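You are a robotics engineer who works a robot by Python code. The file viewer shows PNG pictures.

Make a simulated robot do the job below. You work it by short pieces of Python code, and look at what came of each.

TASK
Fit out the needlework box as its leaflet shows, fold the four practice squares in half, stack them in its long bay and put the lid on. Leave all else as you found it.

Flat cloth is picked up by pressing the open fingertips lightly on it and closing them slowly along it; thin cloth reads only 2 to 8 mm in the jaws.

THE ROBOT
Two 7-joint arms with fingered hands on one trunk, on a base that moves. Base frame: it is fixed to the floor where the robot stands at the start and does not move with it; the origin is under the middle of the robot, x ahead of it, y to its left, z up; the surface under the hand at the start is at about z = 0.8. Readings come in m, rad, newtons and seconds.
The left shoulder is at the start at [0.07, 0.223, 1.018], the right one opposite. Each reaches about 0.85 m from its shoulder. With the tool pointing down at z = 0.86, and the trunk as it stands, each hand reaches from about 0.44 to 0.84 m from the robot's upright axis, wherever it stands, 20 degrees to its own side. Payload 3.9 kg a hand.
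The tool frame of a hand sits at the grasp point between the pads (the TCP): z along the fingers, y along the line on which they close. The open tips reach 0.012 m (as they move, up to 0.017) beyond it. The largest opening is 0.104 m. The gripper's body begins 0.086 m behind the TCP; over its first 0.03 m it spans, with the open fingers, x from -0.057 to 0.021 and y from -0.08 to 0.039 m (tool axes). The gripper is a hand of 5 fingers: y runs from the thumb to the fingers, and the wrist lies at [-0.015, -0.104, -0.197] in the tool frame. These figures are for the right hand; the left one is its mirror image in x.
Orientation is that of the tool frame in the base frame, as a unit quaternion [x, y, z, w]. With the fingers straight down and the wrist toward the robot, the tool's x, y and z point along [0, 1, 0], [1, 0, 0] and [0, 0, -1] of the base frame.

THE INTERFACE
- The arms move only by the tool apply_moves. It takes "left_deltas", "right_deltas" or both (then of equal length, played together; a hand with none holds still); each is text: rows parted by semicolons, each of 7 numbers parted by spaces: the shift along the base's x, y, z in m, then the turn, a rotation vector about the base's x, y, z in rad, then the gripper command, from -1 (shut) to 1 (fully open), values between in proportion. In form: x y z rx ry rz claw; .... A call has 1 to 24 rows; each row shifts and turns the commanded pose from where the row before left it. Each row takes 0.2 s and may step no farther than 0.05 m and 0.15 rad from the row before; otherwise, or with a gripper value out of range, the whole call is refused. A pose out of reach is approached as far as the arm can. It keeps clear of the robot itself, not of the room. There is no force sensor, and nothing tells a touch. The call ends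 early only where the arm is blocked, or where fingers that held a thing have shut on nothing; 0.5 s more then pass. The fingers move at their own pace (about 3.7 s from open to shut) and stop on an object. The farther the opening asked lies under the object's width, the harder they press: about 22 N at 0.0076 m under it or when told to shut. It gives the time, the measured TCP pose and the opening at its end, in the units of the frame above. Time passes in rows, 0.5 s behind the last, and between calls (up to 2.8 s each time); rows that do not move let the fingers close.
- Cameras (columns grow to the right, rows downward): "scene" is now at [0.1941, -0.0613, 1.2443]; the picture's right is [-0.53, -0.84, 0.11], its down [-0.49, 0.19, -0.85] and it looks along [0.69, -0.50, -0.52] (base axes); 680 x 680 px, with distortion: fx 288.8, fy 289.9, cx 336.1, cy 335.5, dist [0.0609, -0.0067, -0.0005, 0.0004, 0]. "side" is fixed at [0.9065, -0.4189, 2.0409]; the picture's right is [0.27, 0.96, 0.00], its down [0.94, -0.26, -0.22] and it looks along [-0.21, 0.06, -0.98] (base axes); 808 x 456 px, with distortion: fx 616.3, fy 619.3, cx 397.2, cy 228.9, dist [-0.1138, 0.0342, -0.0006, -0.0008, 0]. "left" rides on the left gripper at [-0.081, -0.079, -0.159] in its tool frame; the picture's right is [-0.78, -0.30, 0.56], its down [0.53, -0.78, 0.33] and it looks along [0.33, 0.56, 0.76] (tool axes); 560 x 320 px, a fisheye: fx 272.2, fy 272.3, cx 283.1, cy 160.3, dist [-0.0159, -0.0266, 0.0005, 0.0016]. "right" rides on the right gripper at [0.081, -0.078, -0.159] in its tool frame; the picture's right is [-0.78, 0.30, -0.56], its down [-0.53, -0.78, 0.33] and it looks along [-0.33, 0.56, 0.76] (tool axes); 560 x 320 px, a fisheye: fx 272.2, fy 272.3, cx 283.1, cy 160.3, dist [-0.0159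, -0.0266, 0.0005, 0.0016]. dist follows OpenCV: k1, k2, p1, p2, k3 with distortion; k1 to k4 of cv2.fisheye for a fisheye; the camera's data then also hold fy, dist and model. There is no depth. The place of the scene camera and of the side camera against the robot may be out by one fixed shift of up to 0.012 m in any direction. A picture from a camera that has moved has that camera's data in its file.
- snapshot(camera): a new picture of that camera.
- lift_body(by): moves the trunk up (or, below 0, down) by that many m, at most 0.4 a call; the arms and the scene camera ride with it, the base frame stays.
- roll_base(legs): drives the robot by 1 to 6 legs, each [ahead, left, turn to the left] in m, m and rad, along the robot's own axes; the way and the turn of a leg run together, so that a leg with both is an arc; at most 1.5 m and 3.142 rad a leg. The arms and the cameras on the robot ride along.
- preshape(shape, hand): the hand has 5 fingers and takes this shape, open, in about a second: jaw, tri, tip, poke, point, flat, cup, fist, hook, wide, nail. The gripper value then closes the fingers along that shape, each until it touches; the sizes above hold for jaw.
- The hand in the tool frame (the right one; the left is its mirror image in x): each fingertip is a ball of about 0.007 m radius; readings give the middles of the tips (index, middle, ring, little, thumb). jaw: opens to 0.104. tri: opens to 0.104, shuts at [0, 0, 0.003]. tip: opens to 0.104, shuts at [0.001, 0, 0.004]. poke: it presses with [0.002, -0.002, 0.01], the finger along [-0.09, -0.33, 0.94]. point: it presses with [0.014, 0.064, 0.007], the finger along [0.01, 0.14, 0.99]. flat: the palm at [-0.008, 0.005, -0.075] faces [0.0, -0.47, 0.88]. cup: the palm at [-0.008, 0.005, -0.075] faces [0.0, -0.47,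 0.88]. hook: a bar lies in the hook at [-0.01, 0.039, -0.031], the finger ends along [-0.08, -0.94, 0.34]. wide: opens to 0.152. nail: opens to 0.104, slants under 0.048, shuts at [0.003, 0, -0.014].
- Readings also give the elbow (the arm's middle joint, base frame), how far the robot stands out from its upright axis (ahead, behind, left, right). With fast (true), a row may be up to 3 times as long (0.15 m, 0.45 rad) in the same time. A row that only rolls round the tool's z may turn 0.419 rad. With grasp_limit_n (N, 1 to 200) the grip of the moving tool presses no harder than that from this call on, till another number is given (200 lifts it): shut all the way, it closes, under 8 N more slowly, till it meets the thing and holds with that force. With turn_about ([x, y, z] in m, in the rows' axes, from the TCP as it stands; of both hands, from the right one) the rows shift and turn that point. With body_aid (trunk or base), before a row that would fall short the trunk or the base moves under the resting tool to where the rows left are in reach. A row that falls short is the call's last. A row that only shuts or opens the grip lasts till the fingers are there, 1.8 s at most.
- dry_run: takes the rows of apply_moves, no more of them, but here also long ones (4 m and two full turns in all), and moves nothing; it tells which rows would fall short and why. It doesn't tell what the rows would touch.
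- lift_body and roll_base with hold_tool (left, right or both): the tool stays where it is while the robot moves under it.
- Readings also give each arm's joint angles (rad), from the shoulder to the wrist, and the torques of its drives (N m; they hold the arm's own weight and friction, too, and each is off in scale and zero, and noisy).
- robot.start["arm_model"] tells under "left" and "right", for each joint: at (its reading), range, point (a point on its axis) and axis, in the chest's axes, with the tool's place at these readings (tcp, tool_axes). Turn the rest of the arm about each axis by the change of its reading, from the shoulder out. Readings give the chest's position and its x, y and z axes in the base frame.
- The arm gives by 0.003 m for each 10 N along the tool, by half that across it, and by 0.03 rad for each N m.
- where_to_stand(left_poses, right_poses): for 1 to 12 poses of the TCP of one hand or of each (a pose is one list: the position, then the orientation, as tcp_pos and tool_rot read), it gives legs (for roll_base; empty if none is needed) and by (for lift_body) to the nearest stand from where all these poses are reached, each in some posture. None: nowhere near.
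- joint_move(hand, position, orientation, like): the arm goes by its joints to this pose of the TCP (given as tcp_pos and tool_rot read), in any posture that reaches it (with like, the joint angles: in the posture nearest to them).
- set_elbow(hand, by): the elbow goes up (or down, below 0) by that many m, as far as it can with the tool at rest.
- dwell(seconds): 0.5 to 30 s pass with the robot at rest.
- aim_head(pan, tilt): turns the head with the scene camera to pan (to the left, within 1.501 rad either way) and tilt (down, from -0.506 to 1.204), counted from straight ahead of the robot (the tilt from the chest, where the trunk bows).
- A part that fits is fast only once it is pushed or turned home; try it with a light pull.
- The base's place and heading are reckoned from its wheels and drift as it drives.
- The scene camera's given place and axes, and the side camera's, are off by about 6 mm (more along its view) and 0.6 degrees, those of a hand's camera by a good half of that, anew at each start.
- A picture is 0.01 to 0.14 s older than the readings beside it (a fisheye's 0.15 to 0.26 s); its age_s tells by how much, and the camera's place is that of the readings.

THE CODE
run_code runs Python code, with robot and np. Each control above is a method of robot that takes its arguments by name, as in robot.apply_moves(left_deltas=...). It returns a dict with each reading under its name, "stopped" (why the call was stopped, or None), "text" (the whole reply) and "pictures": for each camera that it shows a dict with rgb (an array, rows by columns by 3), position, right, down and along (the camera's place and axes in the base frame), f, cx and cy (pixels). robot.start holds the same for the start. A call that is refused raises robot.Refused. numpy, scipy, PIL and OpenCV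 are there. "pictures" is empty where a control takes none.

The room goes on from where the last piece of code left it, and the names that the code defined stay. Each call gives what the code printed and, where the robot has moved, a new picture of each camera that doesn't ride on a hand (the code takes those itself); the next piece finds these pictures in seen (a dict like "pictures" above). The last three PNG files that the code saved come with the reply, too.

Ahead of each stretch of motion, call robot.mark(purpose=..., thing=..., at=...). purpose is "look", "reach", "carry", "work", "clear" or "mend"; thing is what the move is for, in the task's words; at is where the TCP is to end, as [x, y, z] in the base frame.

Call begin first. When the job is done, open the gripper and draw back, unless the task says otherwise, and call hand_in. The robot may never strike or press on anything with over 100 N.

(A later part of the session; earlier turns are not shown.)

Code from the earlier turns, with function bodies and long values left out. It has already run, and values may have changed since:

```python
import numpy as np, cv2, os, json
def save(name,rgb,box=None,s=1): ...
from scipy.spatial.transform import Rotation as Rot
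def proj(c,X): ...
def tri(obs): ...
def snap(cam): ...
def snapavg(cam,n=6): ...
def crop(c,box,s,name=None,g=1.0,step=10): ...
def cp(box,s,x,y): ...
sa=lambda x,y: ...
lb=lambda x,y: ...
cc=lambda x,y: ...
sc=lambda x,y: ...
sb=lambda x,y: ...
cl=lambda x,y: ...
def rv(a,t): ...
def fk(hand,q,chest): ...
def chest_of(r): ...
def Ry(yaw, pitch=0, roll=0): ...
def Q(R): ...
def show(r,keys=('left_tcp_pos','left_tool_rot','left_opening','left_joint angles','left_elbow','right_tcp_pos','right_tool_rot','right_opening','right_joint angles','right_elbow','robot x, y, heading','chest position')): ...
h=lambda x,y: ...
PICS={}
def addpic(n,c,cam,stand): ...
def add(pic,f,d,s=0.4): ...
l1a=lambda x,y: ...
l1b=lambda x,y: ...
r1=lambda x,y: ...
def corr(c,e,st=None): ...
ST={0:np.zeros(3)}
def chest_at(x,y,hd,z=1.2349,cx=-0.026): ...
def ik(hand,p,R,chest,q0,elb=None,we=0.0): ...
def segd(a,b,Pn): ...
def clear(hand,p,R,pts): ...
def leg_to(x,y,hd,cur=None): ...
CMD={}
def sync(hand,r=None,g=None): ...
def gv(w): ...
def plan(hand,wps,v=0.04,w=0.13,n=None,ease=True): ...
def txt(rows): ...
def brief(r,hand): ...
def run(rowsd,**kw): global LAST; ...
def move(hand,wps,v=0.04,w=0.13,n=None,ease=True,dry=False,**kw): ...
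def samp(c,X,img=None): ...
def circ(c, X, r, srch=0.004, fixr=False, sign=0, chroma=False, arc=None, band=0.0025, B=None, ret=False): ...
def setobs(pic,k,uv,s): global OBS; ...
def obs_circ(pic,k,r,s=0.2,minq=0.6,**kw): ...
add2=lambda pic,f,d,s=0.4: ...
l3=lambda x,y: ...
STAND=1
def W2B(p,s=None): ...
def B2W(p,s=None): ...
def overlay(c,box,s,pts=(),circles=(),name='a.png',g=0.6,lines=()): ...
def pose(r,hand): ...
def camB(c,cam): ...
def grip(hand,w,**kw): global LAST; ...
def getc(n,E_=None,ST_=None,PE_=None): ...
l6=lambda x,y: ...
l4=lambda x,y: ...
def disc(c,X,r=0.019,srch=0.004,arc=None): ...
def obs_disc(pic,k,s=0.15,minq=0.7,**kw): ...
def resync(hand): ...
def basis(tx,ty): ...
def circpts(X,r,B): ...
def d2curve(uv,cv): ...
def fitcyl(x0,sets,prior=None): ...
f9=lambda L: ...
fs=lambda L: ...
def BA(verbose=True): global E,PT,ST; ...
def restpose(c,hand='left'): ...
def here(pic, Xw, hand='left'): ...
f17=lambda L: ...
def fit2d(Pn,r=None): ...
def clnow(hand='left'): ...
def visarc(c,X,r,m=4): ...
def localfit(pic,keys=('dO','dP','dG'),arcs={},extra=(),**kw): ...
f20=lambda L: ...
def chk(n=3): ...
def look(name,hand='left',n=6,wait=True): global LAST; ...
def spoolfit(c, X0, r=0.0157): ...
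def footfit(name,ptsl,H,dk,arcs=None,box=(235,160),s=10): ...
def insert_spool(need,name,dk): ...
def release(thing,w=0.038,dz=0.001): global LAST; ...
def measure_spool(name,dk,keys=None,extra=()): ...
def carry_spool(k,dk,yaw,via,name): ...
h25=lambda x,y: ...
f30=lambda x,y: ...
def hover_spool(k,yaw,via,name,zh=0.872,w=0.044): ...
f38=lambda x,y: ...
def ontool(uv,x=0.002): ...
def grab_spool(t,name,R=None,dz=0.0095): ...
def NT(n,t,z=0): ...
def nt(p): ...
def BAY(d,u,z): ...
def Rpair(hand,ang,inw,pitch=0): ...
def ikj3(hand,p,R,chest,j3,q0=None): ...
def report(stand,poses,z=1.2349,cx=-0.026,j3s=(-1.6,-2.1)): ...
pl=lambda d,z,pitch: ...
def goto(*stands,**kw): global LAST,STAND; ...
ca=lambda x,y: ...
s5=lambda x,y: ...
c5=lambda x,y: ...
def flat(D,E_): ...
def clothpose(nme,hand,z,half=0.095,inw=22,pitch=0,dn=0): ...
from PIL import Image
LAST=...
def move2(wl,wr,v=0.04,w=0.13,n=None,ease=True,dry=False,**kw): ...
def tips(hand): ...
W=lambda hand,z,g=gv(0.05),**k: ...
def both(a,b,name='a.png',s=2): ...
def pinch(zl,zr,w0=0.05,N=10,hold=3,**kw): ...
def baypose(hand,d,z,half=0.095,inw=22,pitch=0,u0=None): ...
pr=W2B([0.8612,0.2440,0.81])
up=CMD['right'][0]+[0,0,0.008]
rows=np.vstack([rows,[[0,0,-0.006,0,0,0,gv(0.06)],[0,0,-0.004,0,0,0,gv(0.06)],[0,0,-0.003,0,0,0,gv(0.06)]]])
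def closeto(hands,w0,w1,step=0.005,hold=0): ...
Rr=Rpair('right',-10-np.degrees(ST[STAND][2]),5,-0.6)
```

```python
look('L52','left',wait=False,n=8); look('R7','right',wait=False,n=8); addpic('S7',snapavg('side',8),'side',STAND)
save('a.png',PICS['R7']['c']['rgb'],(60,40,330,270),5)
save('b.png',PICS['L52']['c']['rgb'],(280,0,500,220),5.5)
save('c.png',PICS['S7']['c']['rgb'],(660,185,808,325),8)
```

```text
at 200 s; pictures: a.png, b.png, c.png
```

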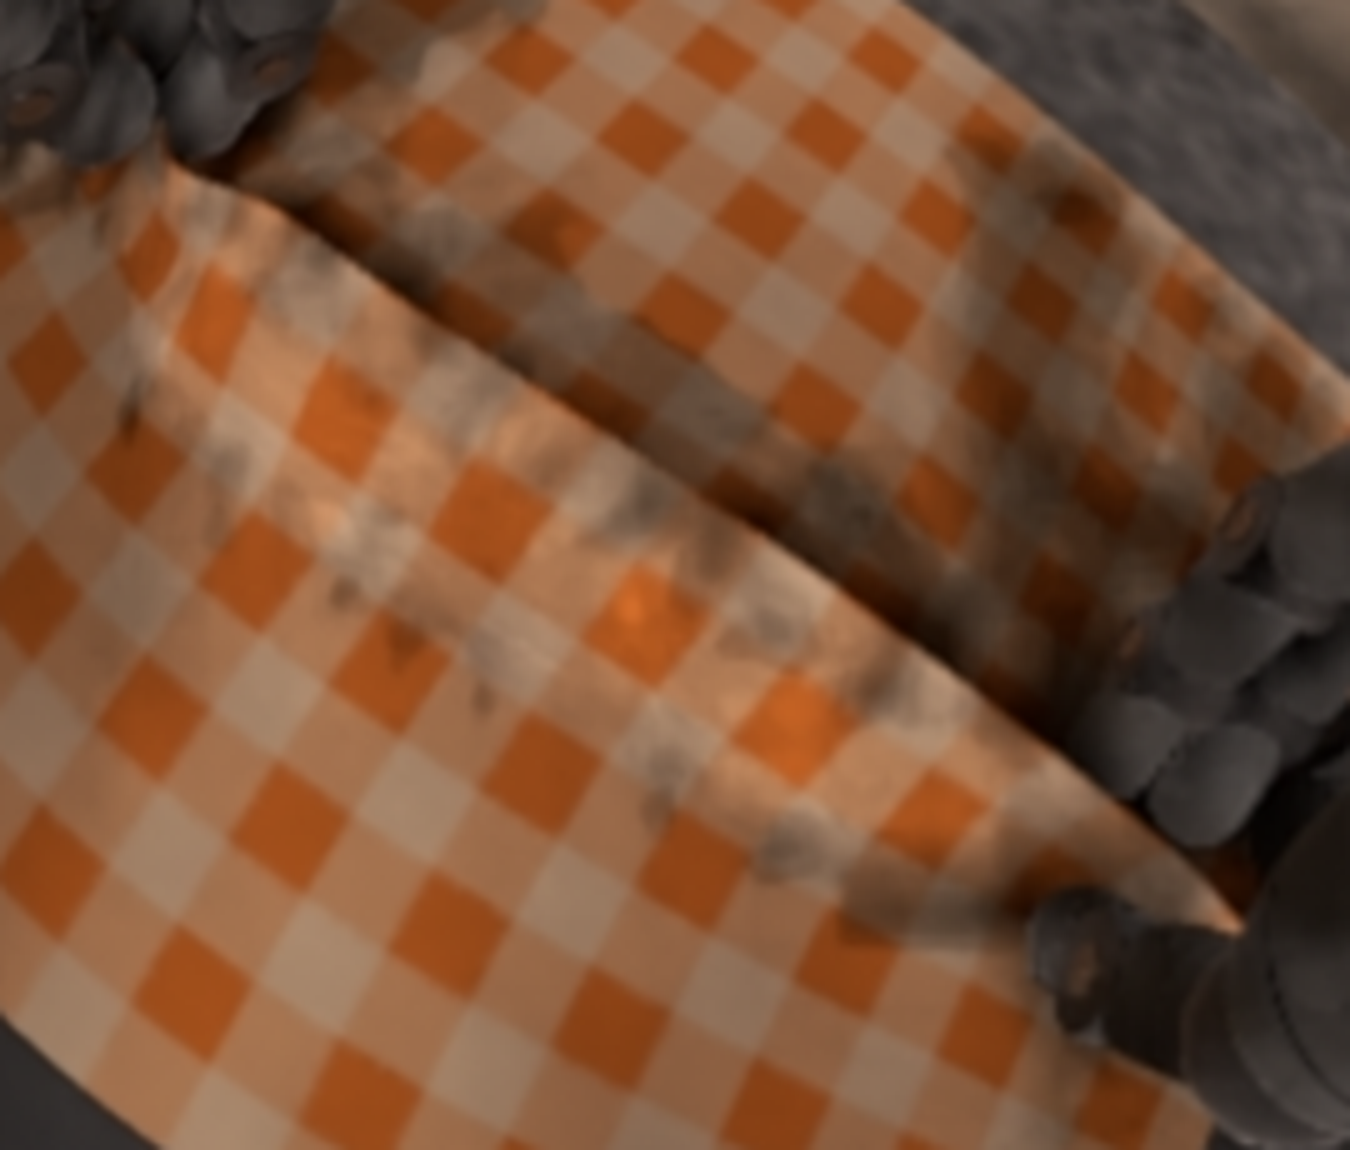

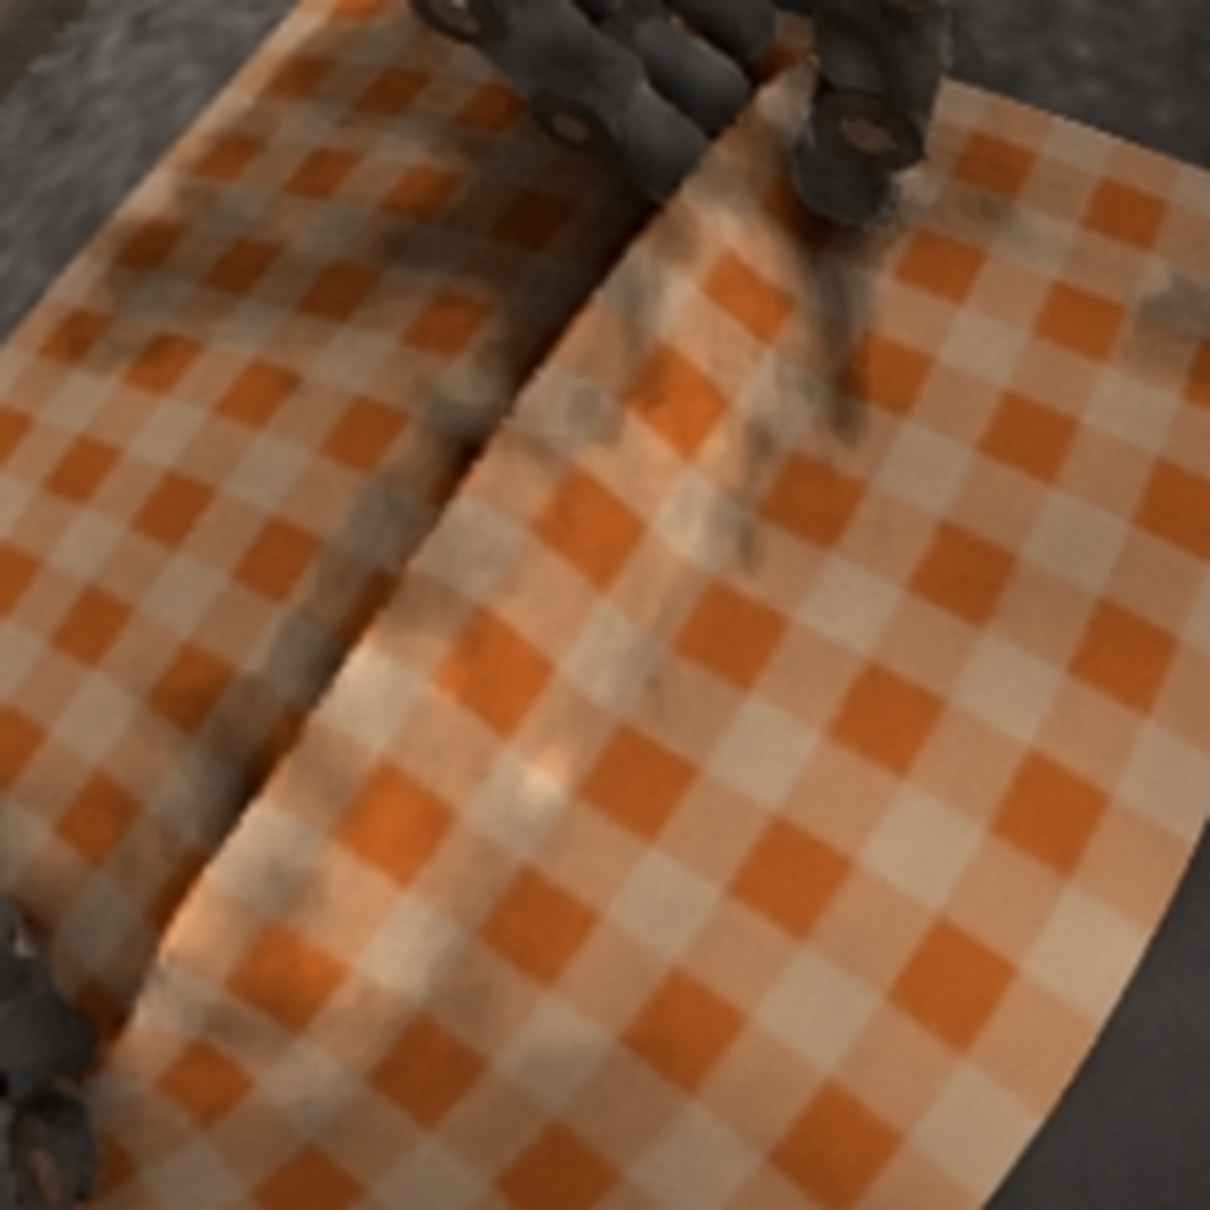

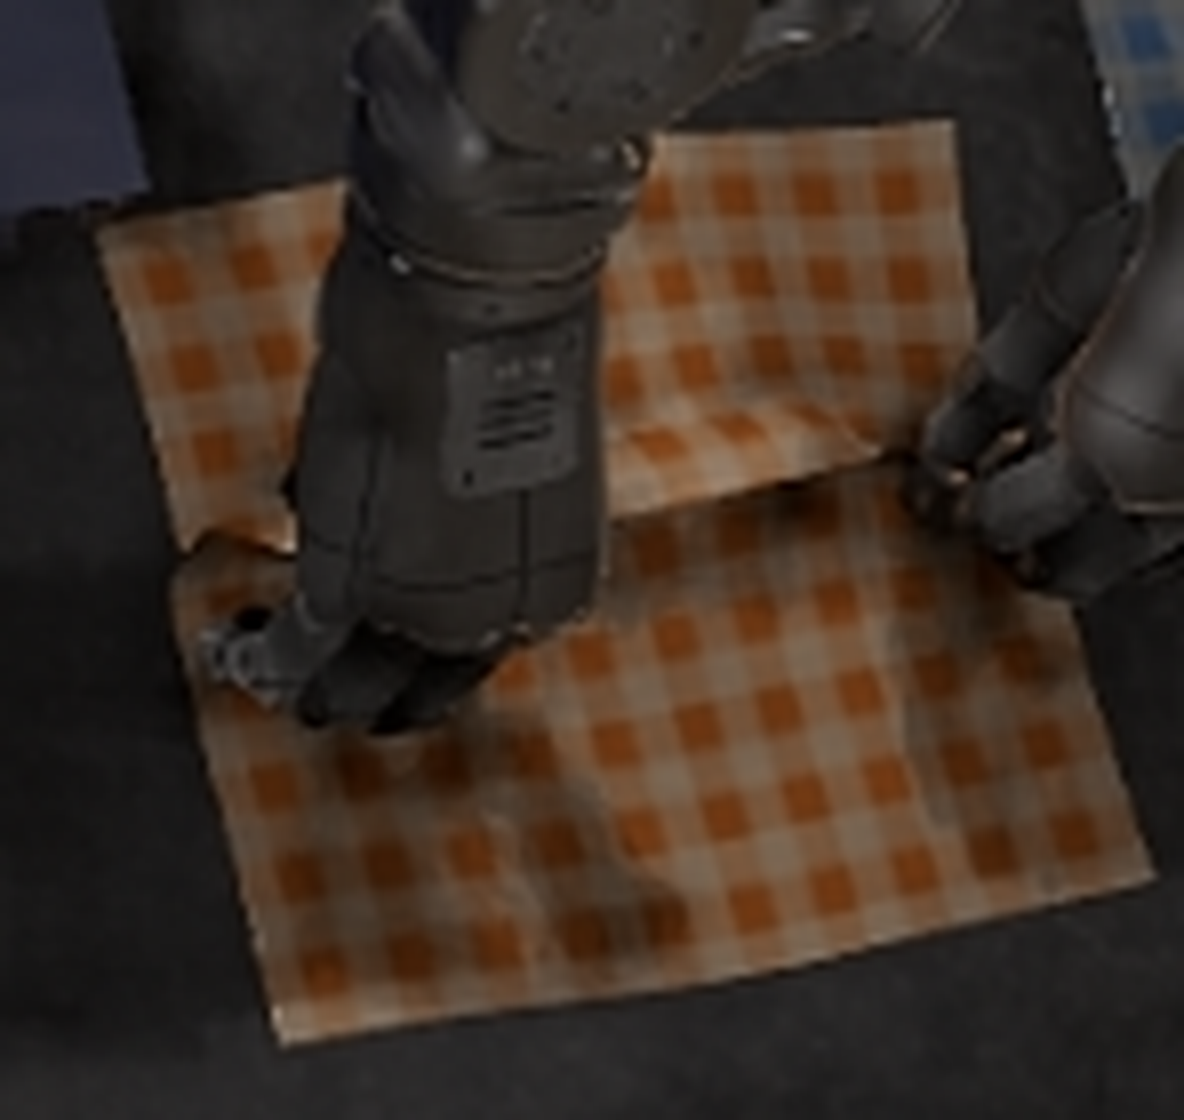

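```python
closeto(['right'],0.018,0.0,step=0.0045,hold=4); brief(LAST,'left')
look('L53','left',wait=False,n=2); look('R8','right',wait=False,n=2); both('L53','R8')
```

```text
right t202.7 stop None tcp [0.8595 0.236  0.812 ] err mm [ 0.4 -0.5  2. ] rot err deg [-0.18 -0.34  0.13] open 0.006 elb [0.564, 0.047, 1.156] q [ 1.37  0.21 -2.    1.16  0.82 -0.8   1.4 ]
    [[0.0066, 0.0101, 0.0037], [-0.0107, 0.0112, 0.0041], [0.0022, -0.0032, 0.0]]
left t202.7 stop None tcp [0.8836 0.4168 0.8116] err mm [-0.2  0.1  0. ] rot err deg [0. 0. 0.] open 0.0056 elb [0.636, 0.682, 1.17] q [ 1.41  0.5  -2.05  1.28  0.92 -0.45  0.94]
at 203 s; pictures: scene, side, a.png
```

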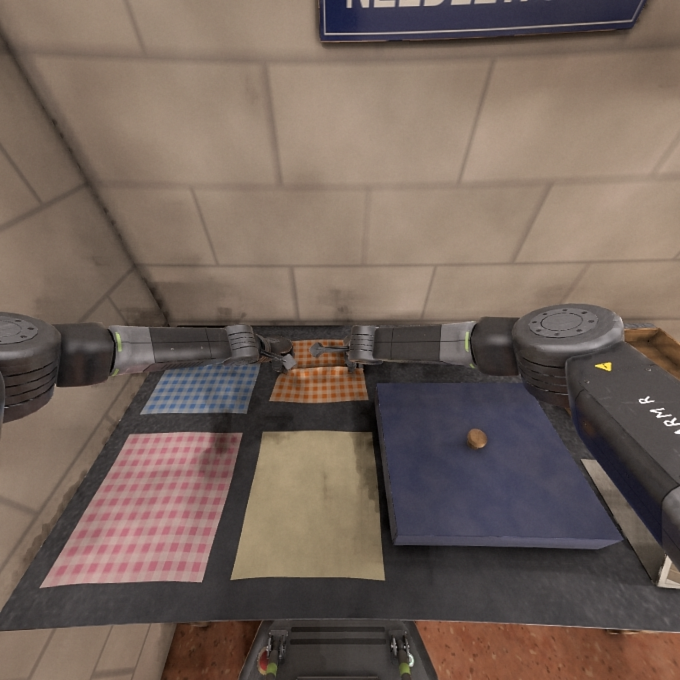

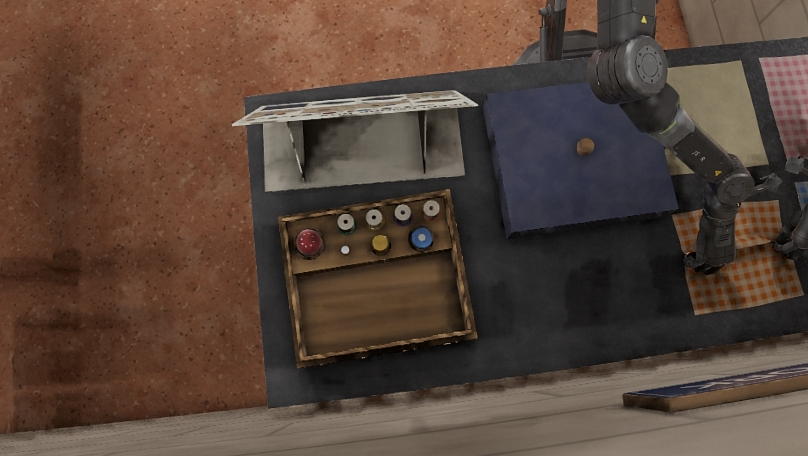

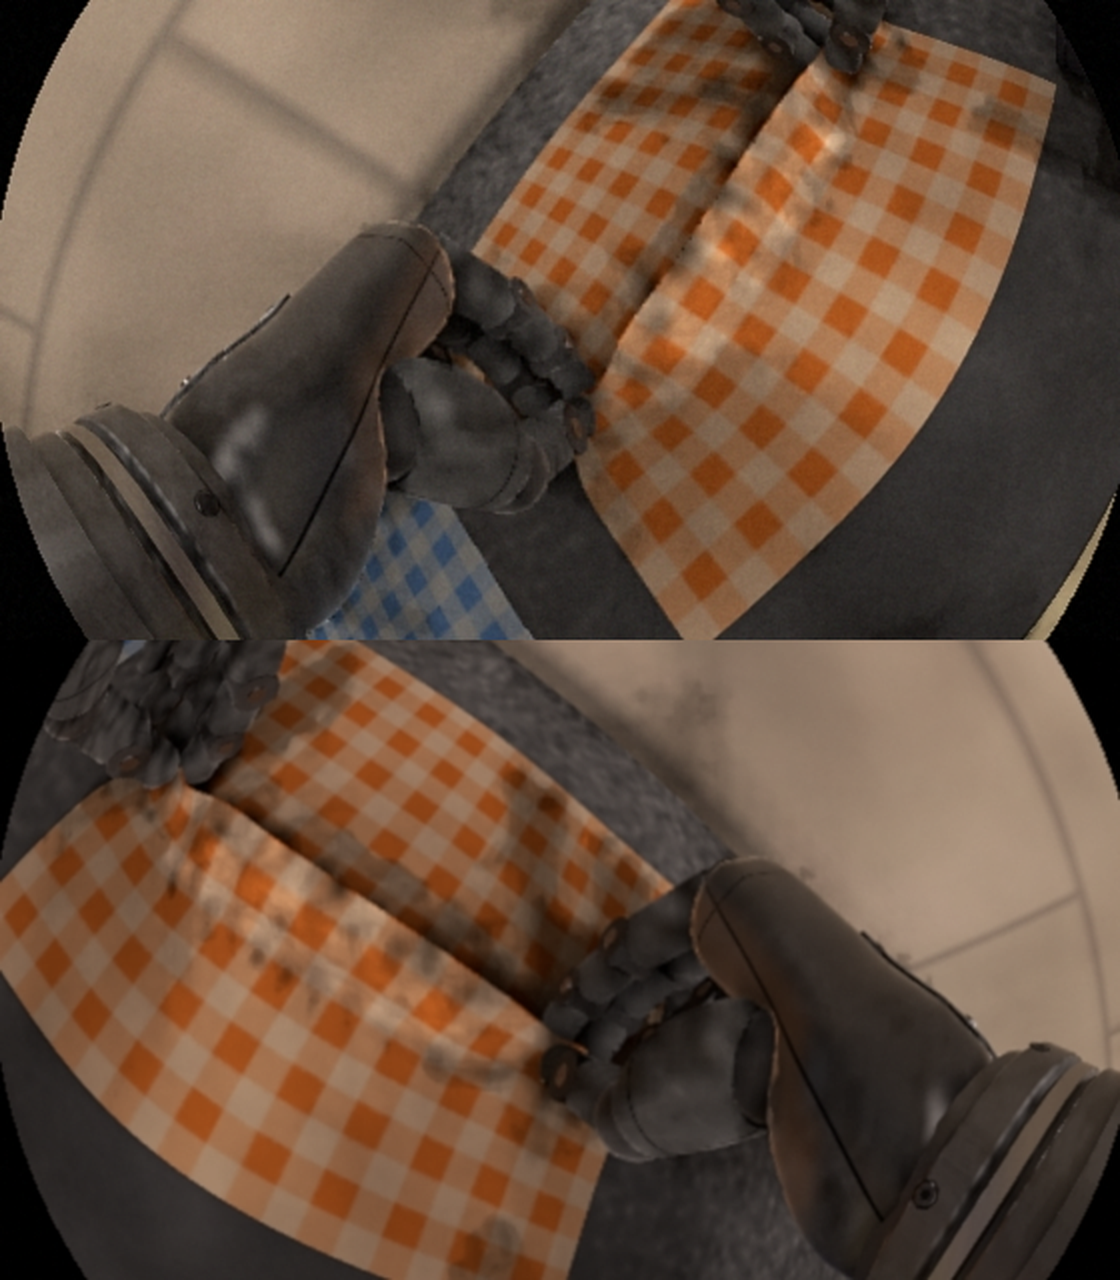

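```python
sync('left'); sync('right'); CMD['left'][2]=-1; CMD['right'][2]=-1
robot.mark(purpose='work',thing='orange practice square',at=[0.884,0.417,1.02])
pl=CMD['left'][0].copy(); pr=CMD['right'][0].copy(); mid=(pl+pr)/2; dv=(pl-pr); dv[2]=0; ang=np.degrees(np.arctan2(-dv[0],dv[1])); print(mid,np.linalg.norm(dv),ang)
def pairpose(mid,ang,half,z,inl,inr,pitch=0,g=-1):
    a=np.radians(ang); t_=np.array([-np.sin(a),np.cos(a),0]); m=np.array([mid[0],mid[1],z])
    return (m+half*t_,Rpair('left',ang,inl,pitch),g),(m-half*t_,Rpair('right',ang,inr,pitch),g)
A=pairpose(mid,ang,0.0912,0.86,21,7.5,0); B=pairpose(mid,ang,0.093,1.02,15,9,0)
move2([A[0],B[0]],[A[1],B[1]],v=0.02)
look('L54','left',n=3); look('R9','right',wait=False,n=3); both('L54','R9'); brief(LAST,'left'); brief(LAST,'right')
```

```text
[0.8716 0.3264 0.8118] 0.18239915021731873 -7.592567584971129
left t205.5 stop None tcp [0.8836 0.4183 1.0195] err mm [-0.2 -0.3 -0.5] rot err deg [-0.35 -0.1  -0.09] open 0.0056 elb [0.623, 0.716, 1.287] q [ 1.82  0.62 -1.97  1.56  1.27 -0.83  0.89]
right t205.5 stop None tcp [0.8596 0.2355 1.0182] err mm [ 0.3  1.3 -1.8] rot err deg [-0.09  0.4   0.05] open 0.0044 elb [0.551, 0.003, 1.28] q [ 1.76  0.35 -1.89  1.44  1.2  -0.97  1.1 ]
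left t206.2 stop None tcp [0.8839 0.4183 1.0192] err mm [ 0.1 -0.3 -0.8] rot err deg [-0.19 -0.13 -0.25] open 0.0056 elb [0.623, 0.716, 1.287] q [ 1.82  0.62 -1.97  1.56  1.27 -0.83  0.89]
right t206.2 stop None tcp [0.8598 0.2356 1.0175] err mm [ 0.5  1.4 -2.5] rot err deg [-0.09  0.4   0.05] open 0.0044 elb [0.551, 0.003, 1.279] q [ 1.76  0.35 -1.89  1.44  1.2  -0.97  1.1 ]
at 206 s; pictures: scene, side, a.png
```

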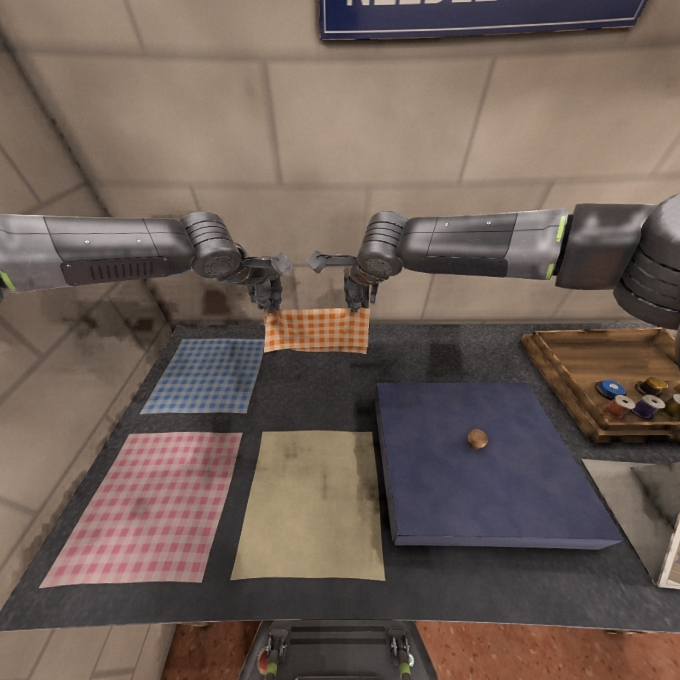

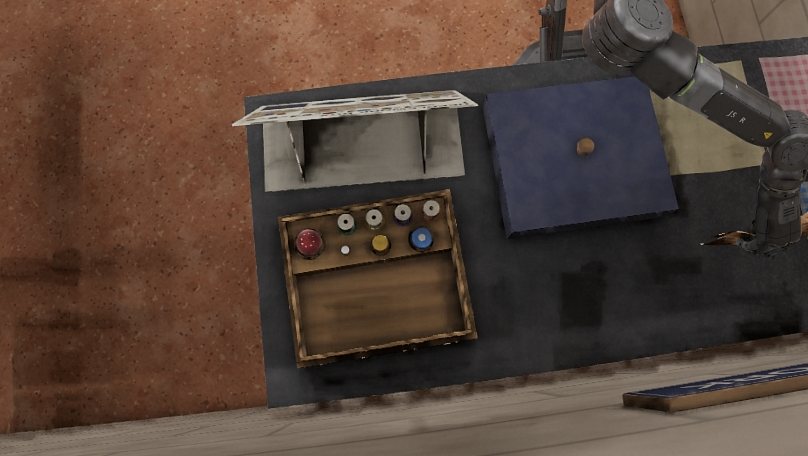

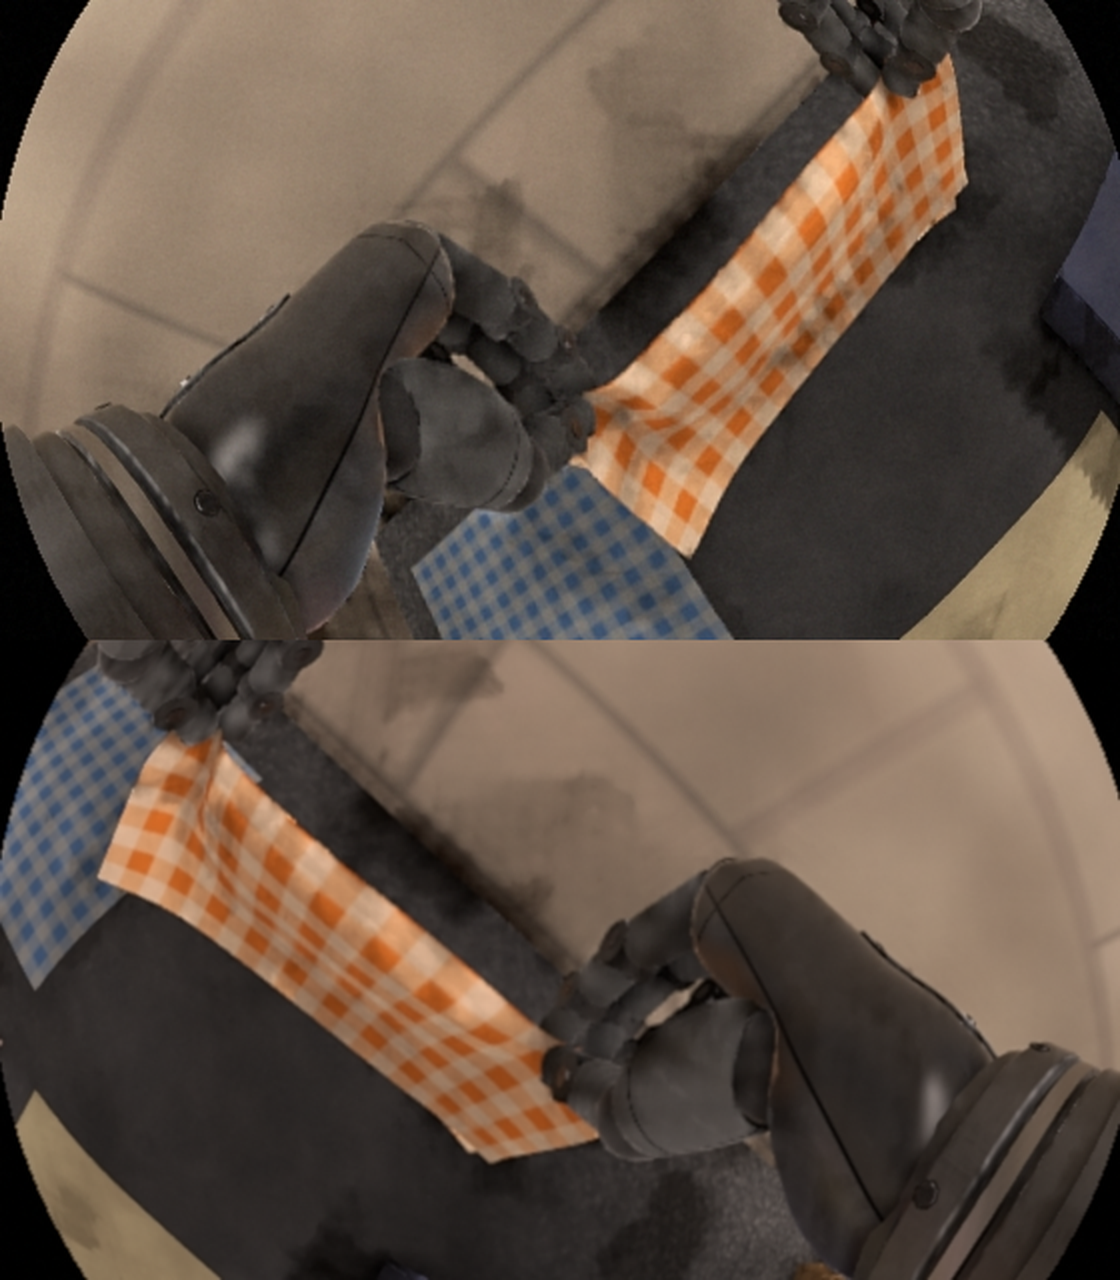

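```python
addpic('C8',snapavg('scene',10),'scene',STAND); addpic('S8',snapavg('side',8),'side',STAND); look('L54','left',wait=False,n=8); look('R9','right',wait=False,n=8)
save('a.png',PICS['C8']['c']['rgb'],(245,280,390,370),9)
a=Image.fromarray(PICS['L54']['c']['rgb']).crop((270,10,500,290)).resize((805,980),Image.LANCZOS); b=Image.fromarray(PICS['R9']['c']['rgb']).crop((40,10,320,290)).resize((980,980),Image.LANCZOS)
Image.fromarray(np.hstack([np.array(a),np.array(b)])).save('b.png')
save('c.png',PICS['S8']['c']['rgb'],(690,210,808,270),10)
```

```text
at 206 s; pictures: a.png, b.png, c.png
```

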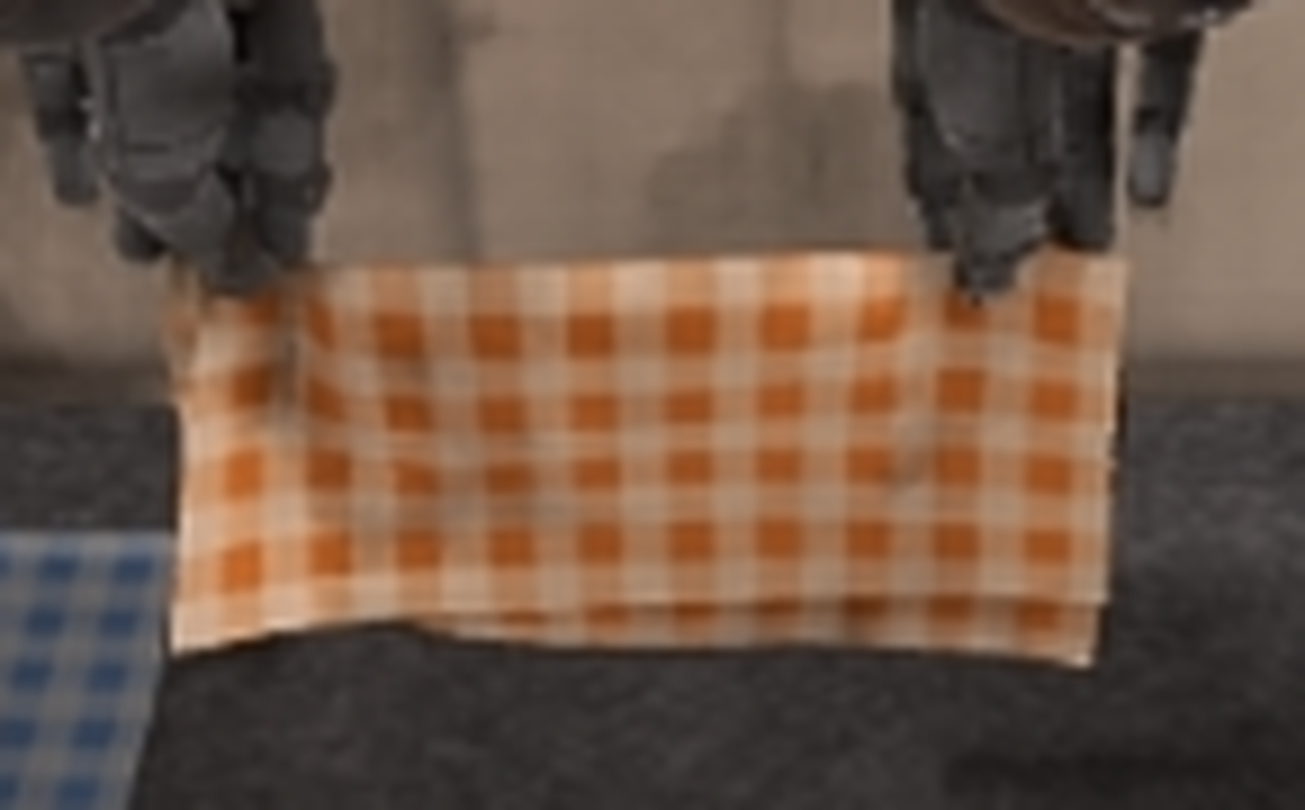

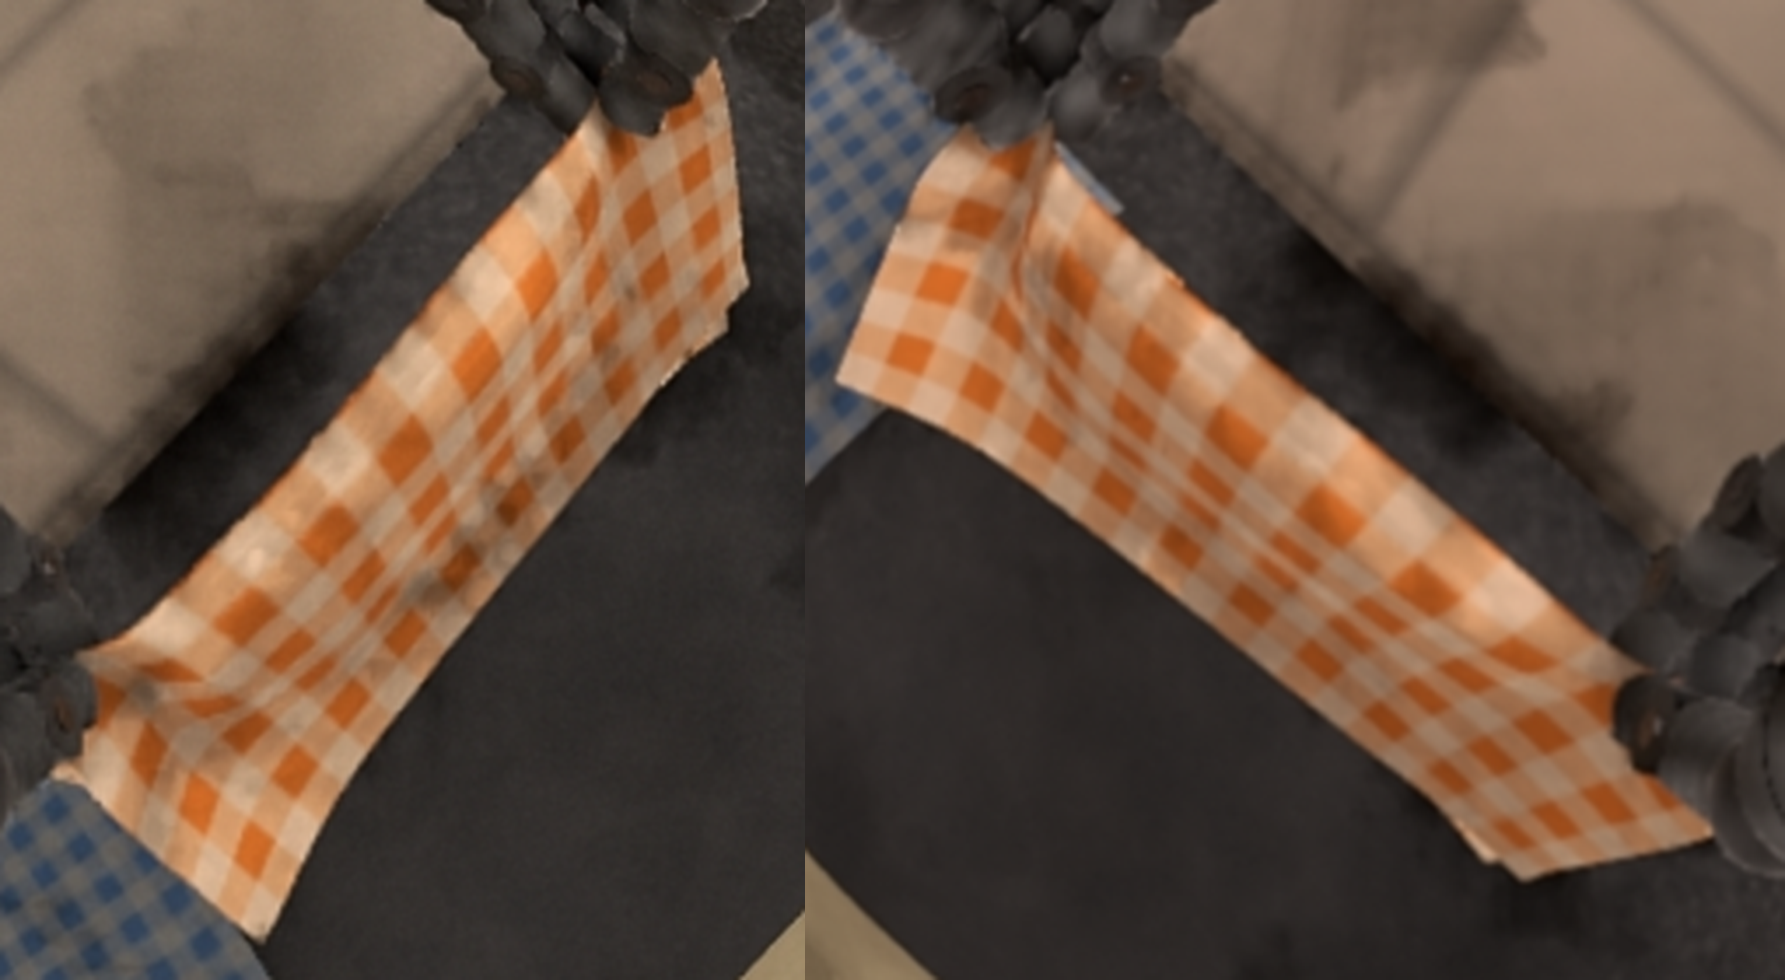

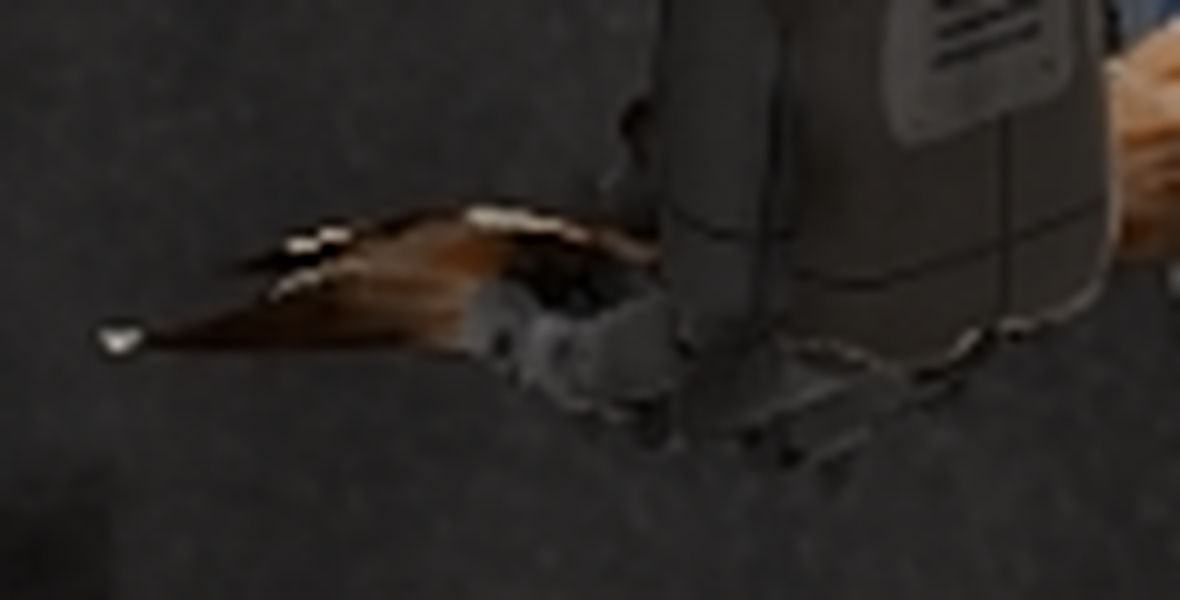

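```python
cs,cl,cr=getc('C8'),getc('L54'),getc('R9'); sd=getc('S8')
print('nearR',tri([(cs,(367.3,346.5)),(cl,(483.2,91.5)),(cr,(245.2,261.5))]))
print('farR',tri([(cs,(365.6,353.4)),(cl,(477.2,104.6)),(cr,(234.4,256.1)),(sd,(699.5,243.5))]))
print('nearL',tri([(cs,(263.8,352.5)),(cl,(345,279)),(cr,(48.6,118.3))]))
print('crestR',tri([(cs,(370,308)),(cl,(474,25.5))]))
print(B2W(LAST['left_tcp_pos']),B2W(LAST['right_tcp_pos']))
```

```text
nearR (array([0.8382, 0.2122, 0.9157]), [0.0013, 0.0017, 0.0029])
farR (array([0.8431, 0.2144, 0.8866]), [0.0007, 0.0023, 0.0032, 0.0015])
nearL (array([0.838 , 0.4559, 0.9339]), [0.0006, 0.0012, 0.001])
crestR (array([0.8483, 0.2156, 1.0192]), [0.006, 0.006])
[0.8847 0.4259 1.0192] [0.8619 0.2431 1.0175]
at 206 s; pictures: none, as the robot has not moved
```

```python
def toolplane(pic,cam,hand,x0,res=0.00025):
    c=camB(PICS[pic]['c'],cam); p=np.array(LAST[hand+'_tcp_pos']); R=Rot.from_quat(LAST[hand+'_tool_rot']).as_matrix()
    ys=np.arange(-0.09,0.08,res); zs=np.arange(-0.12,0.03,res); Z,Y=np.meshgrid(zs,ys,indexing='ij')
    X=p+np.c_[np.full(Y.size,x0),Y.ravel(),Z.ravel()]@R.T
    uv=proj(c,X).astype(np.float32); im=cv2.remap(c['rgb'],uv[:,0].reshape(Y.shape),uv[:,1].reshape(Y.shape),cv2.INTER_CUBIC)
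    im=(255*(im/255.)**0.6).astype(np.uint8)
    for y in np.arange(-0.08,0.08,0.02):
        for z in np.arange(-0.12,0.03,0.02):
            cv2.drawMarker(im,(int((y+0.09)/res),int((z+0.12)/res)),(0,255,255),cv2.MARKER_CROSS,7,1)
        cv2.putText(im,'%.2f'%y,(int((y+0.09)/res)-16,14),0,0.4,(0,255,255),1)
    for z in np.arange(-0.10,0.03,0.02): cv2.putText(im,'%.2f'%z,(2,int((z+0.12)/res)+4),0,0.4,(0,255,255),1)
    return im
Image.fromarray(np.vstack([np.hstack([toolplane('R9','right','right',0.006),toolplane('L54','left','right',0.006)]),np.hstack([toolplane('L54','left','left',-0.006),toolplane('R9','right','left',-0.006)])])).save('a.png')
print(tips('left'),tips('right'))
```

```text
[[-0.0063  0.0139  0.0043]
 [ 0.0111  0.0083  0.0035]
 [ 0.0274  0.0044  0.0017]
 [ 0.042   0.0062 -0.0116]
 [-0.0025 -0.0013 -0.0001]] [[ 0.0061  0.0093  0.004 ]
 [-0.0107  0.0101  0.0039]
 [-0.0285  0.0052 -0.0004]
 [-0.0434  0.0068 -0.0119]
 [ 0.0003 -0.0018 -0.0004]]
at 206 s; pictures: a.png
```

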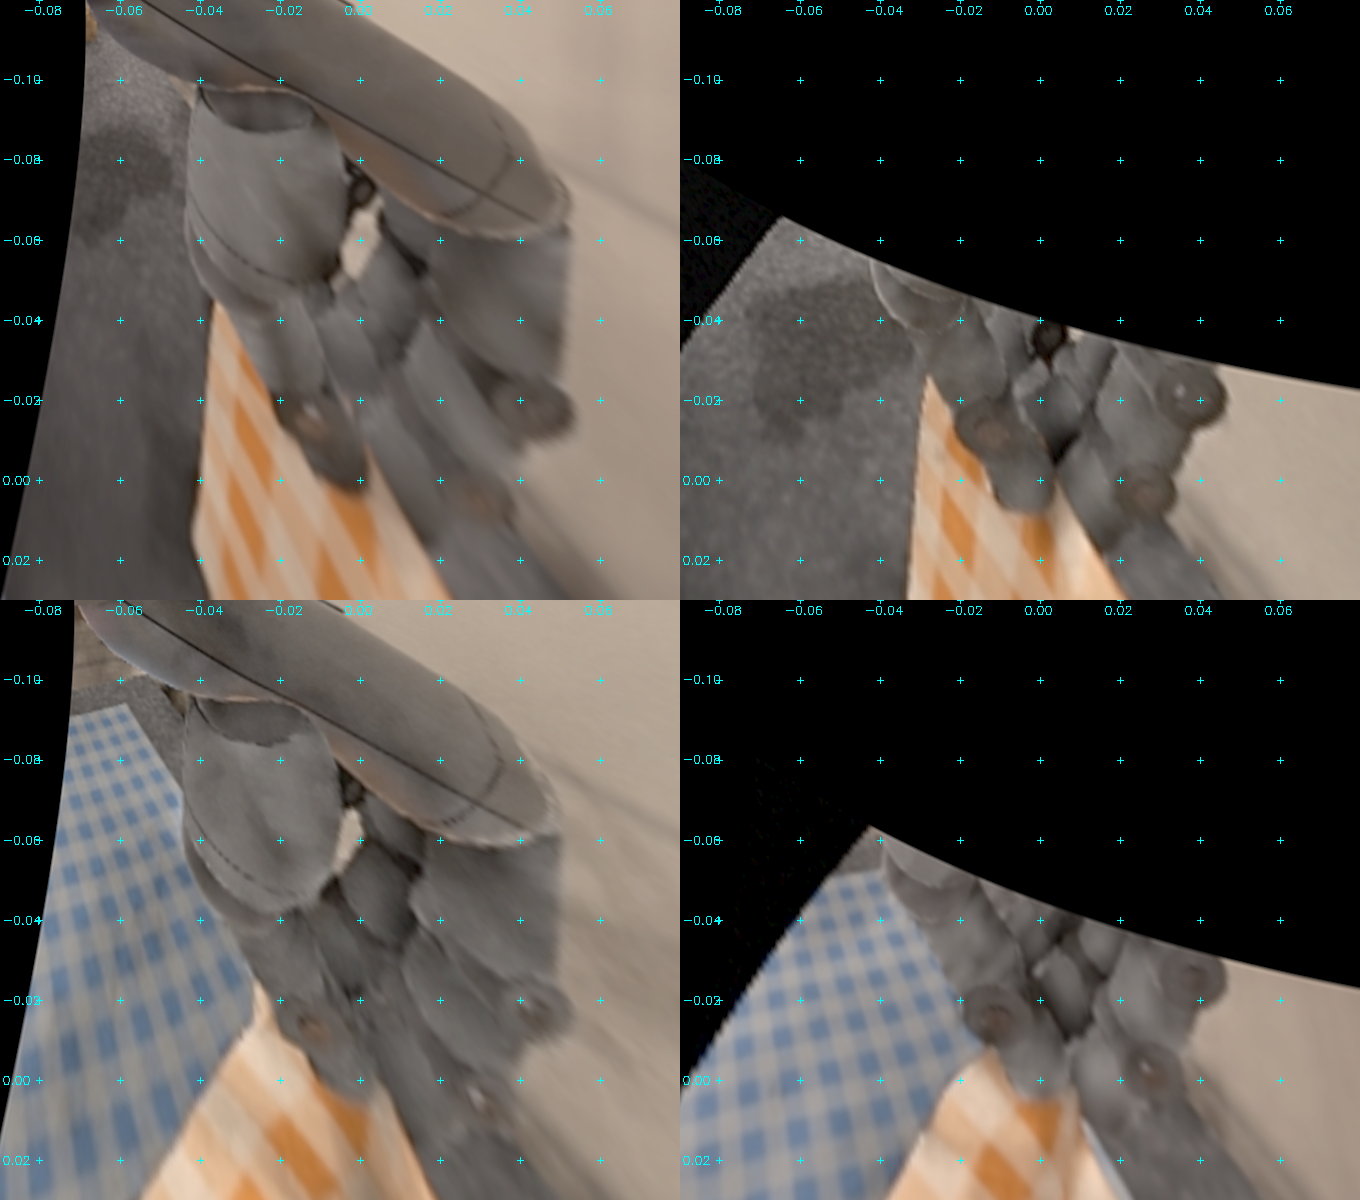

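```python
robot.mark(purpose='carry',thing='orange practice square',at=[float(x) for x in baypose('left',0.125,0.86)[0]])
goto((0.232,-0.21,-9))
CMD['left'][2]=-1; CMD['right'][2]=-1
brief(LAST,'left'); brief(LAST,'right'); clnow('left'); clnow('right')
look('L55','left',n=6); look('R10','right',wait=False,n=6); addpic('C9',snapavg('scene',8),'scene',STAND); addpic('S9',snapavg('side',6),'side',STAND); both('L55','R10')
```

```text
legs [[0.0091, -0.6161, -0.0109]] stop None t 210.1 at n,t [ 0.2294 -0.205 ] -9.117692274404092 stand 3 [0.64, 0.34, 0.48, 0.39]
left t210.1 stop None tcp [ 0.7973 -0.1919  1.0194] err mm [0. 0. 0.] rot err deg [0. 0. 0.] open 0.0056 elb [0.54, 0.108, 1.287] q [ 1.82  0.62 -1.97  1.56  1.27 -0.83  0.89]
right t210.1 stop None tcp [ 0.7704 -0.3747  1.0175] err mm [0. 0. 0.] rot err deg [0. 0. 0.] open 0.0044 elb [0.458, -0.604, 1.279] q [ 1.76  0.35 -1.89  1.44  1.2  -0.97  1.1 ]
   clear {'up': 0.253, 'fore': 0.184, 'hand': 0.191, 'cam': 0.184}
   clear {'up': 0.146, 'fore': 0.157, 'hand': 0.189, 'cam': 0.193}
at 211 s; pictures: scene, side, a.png
```

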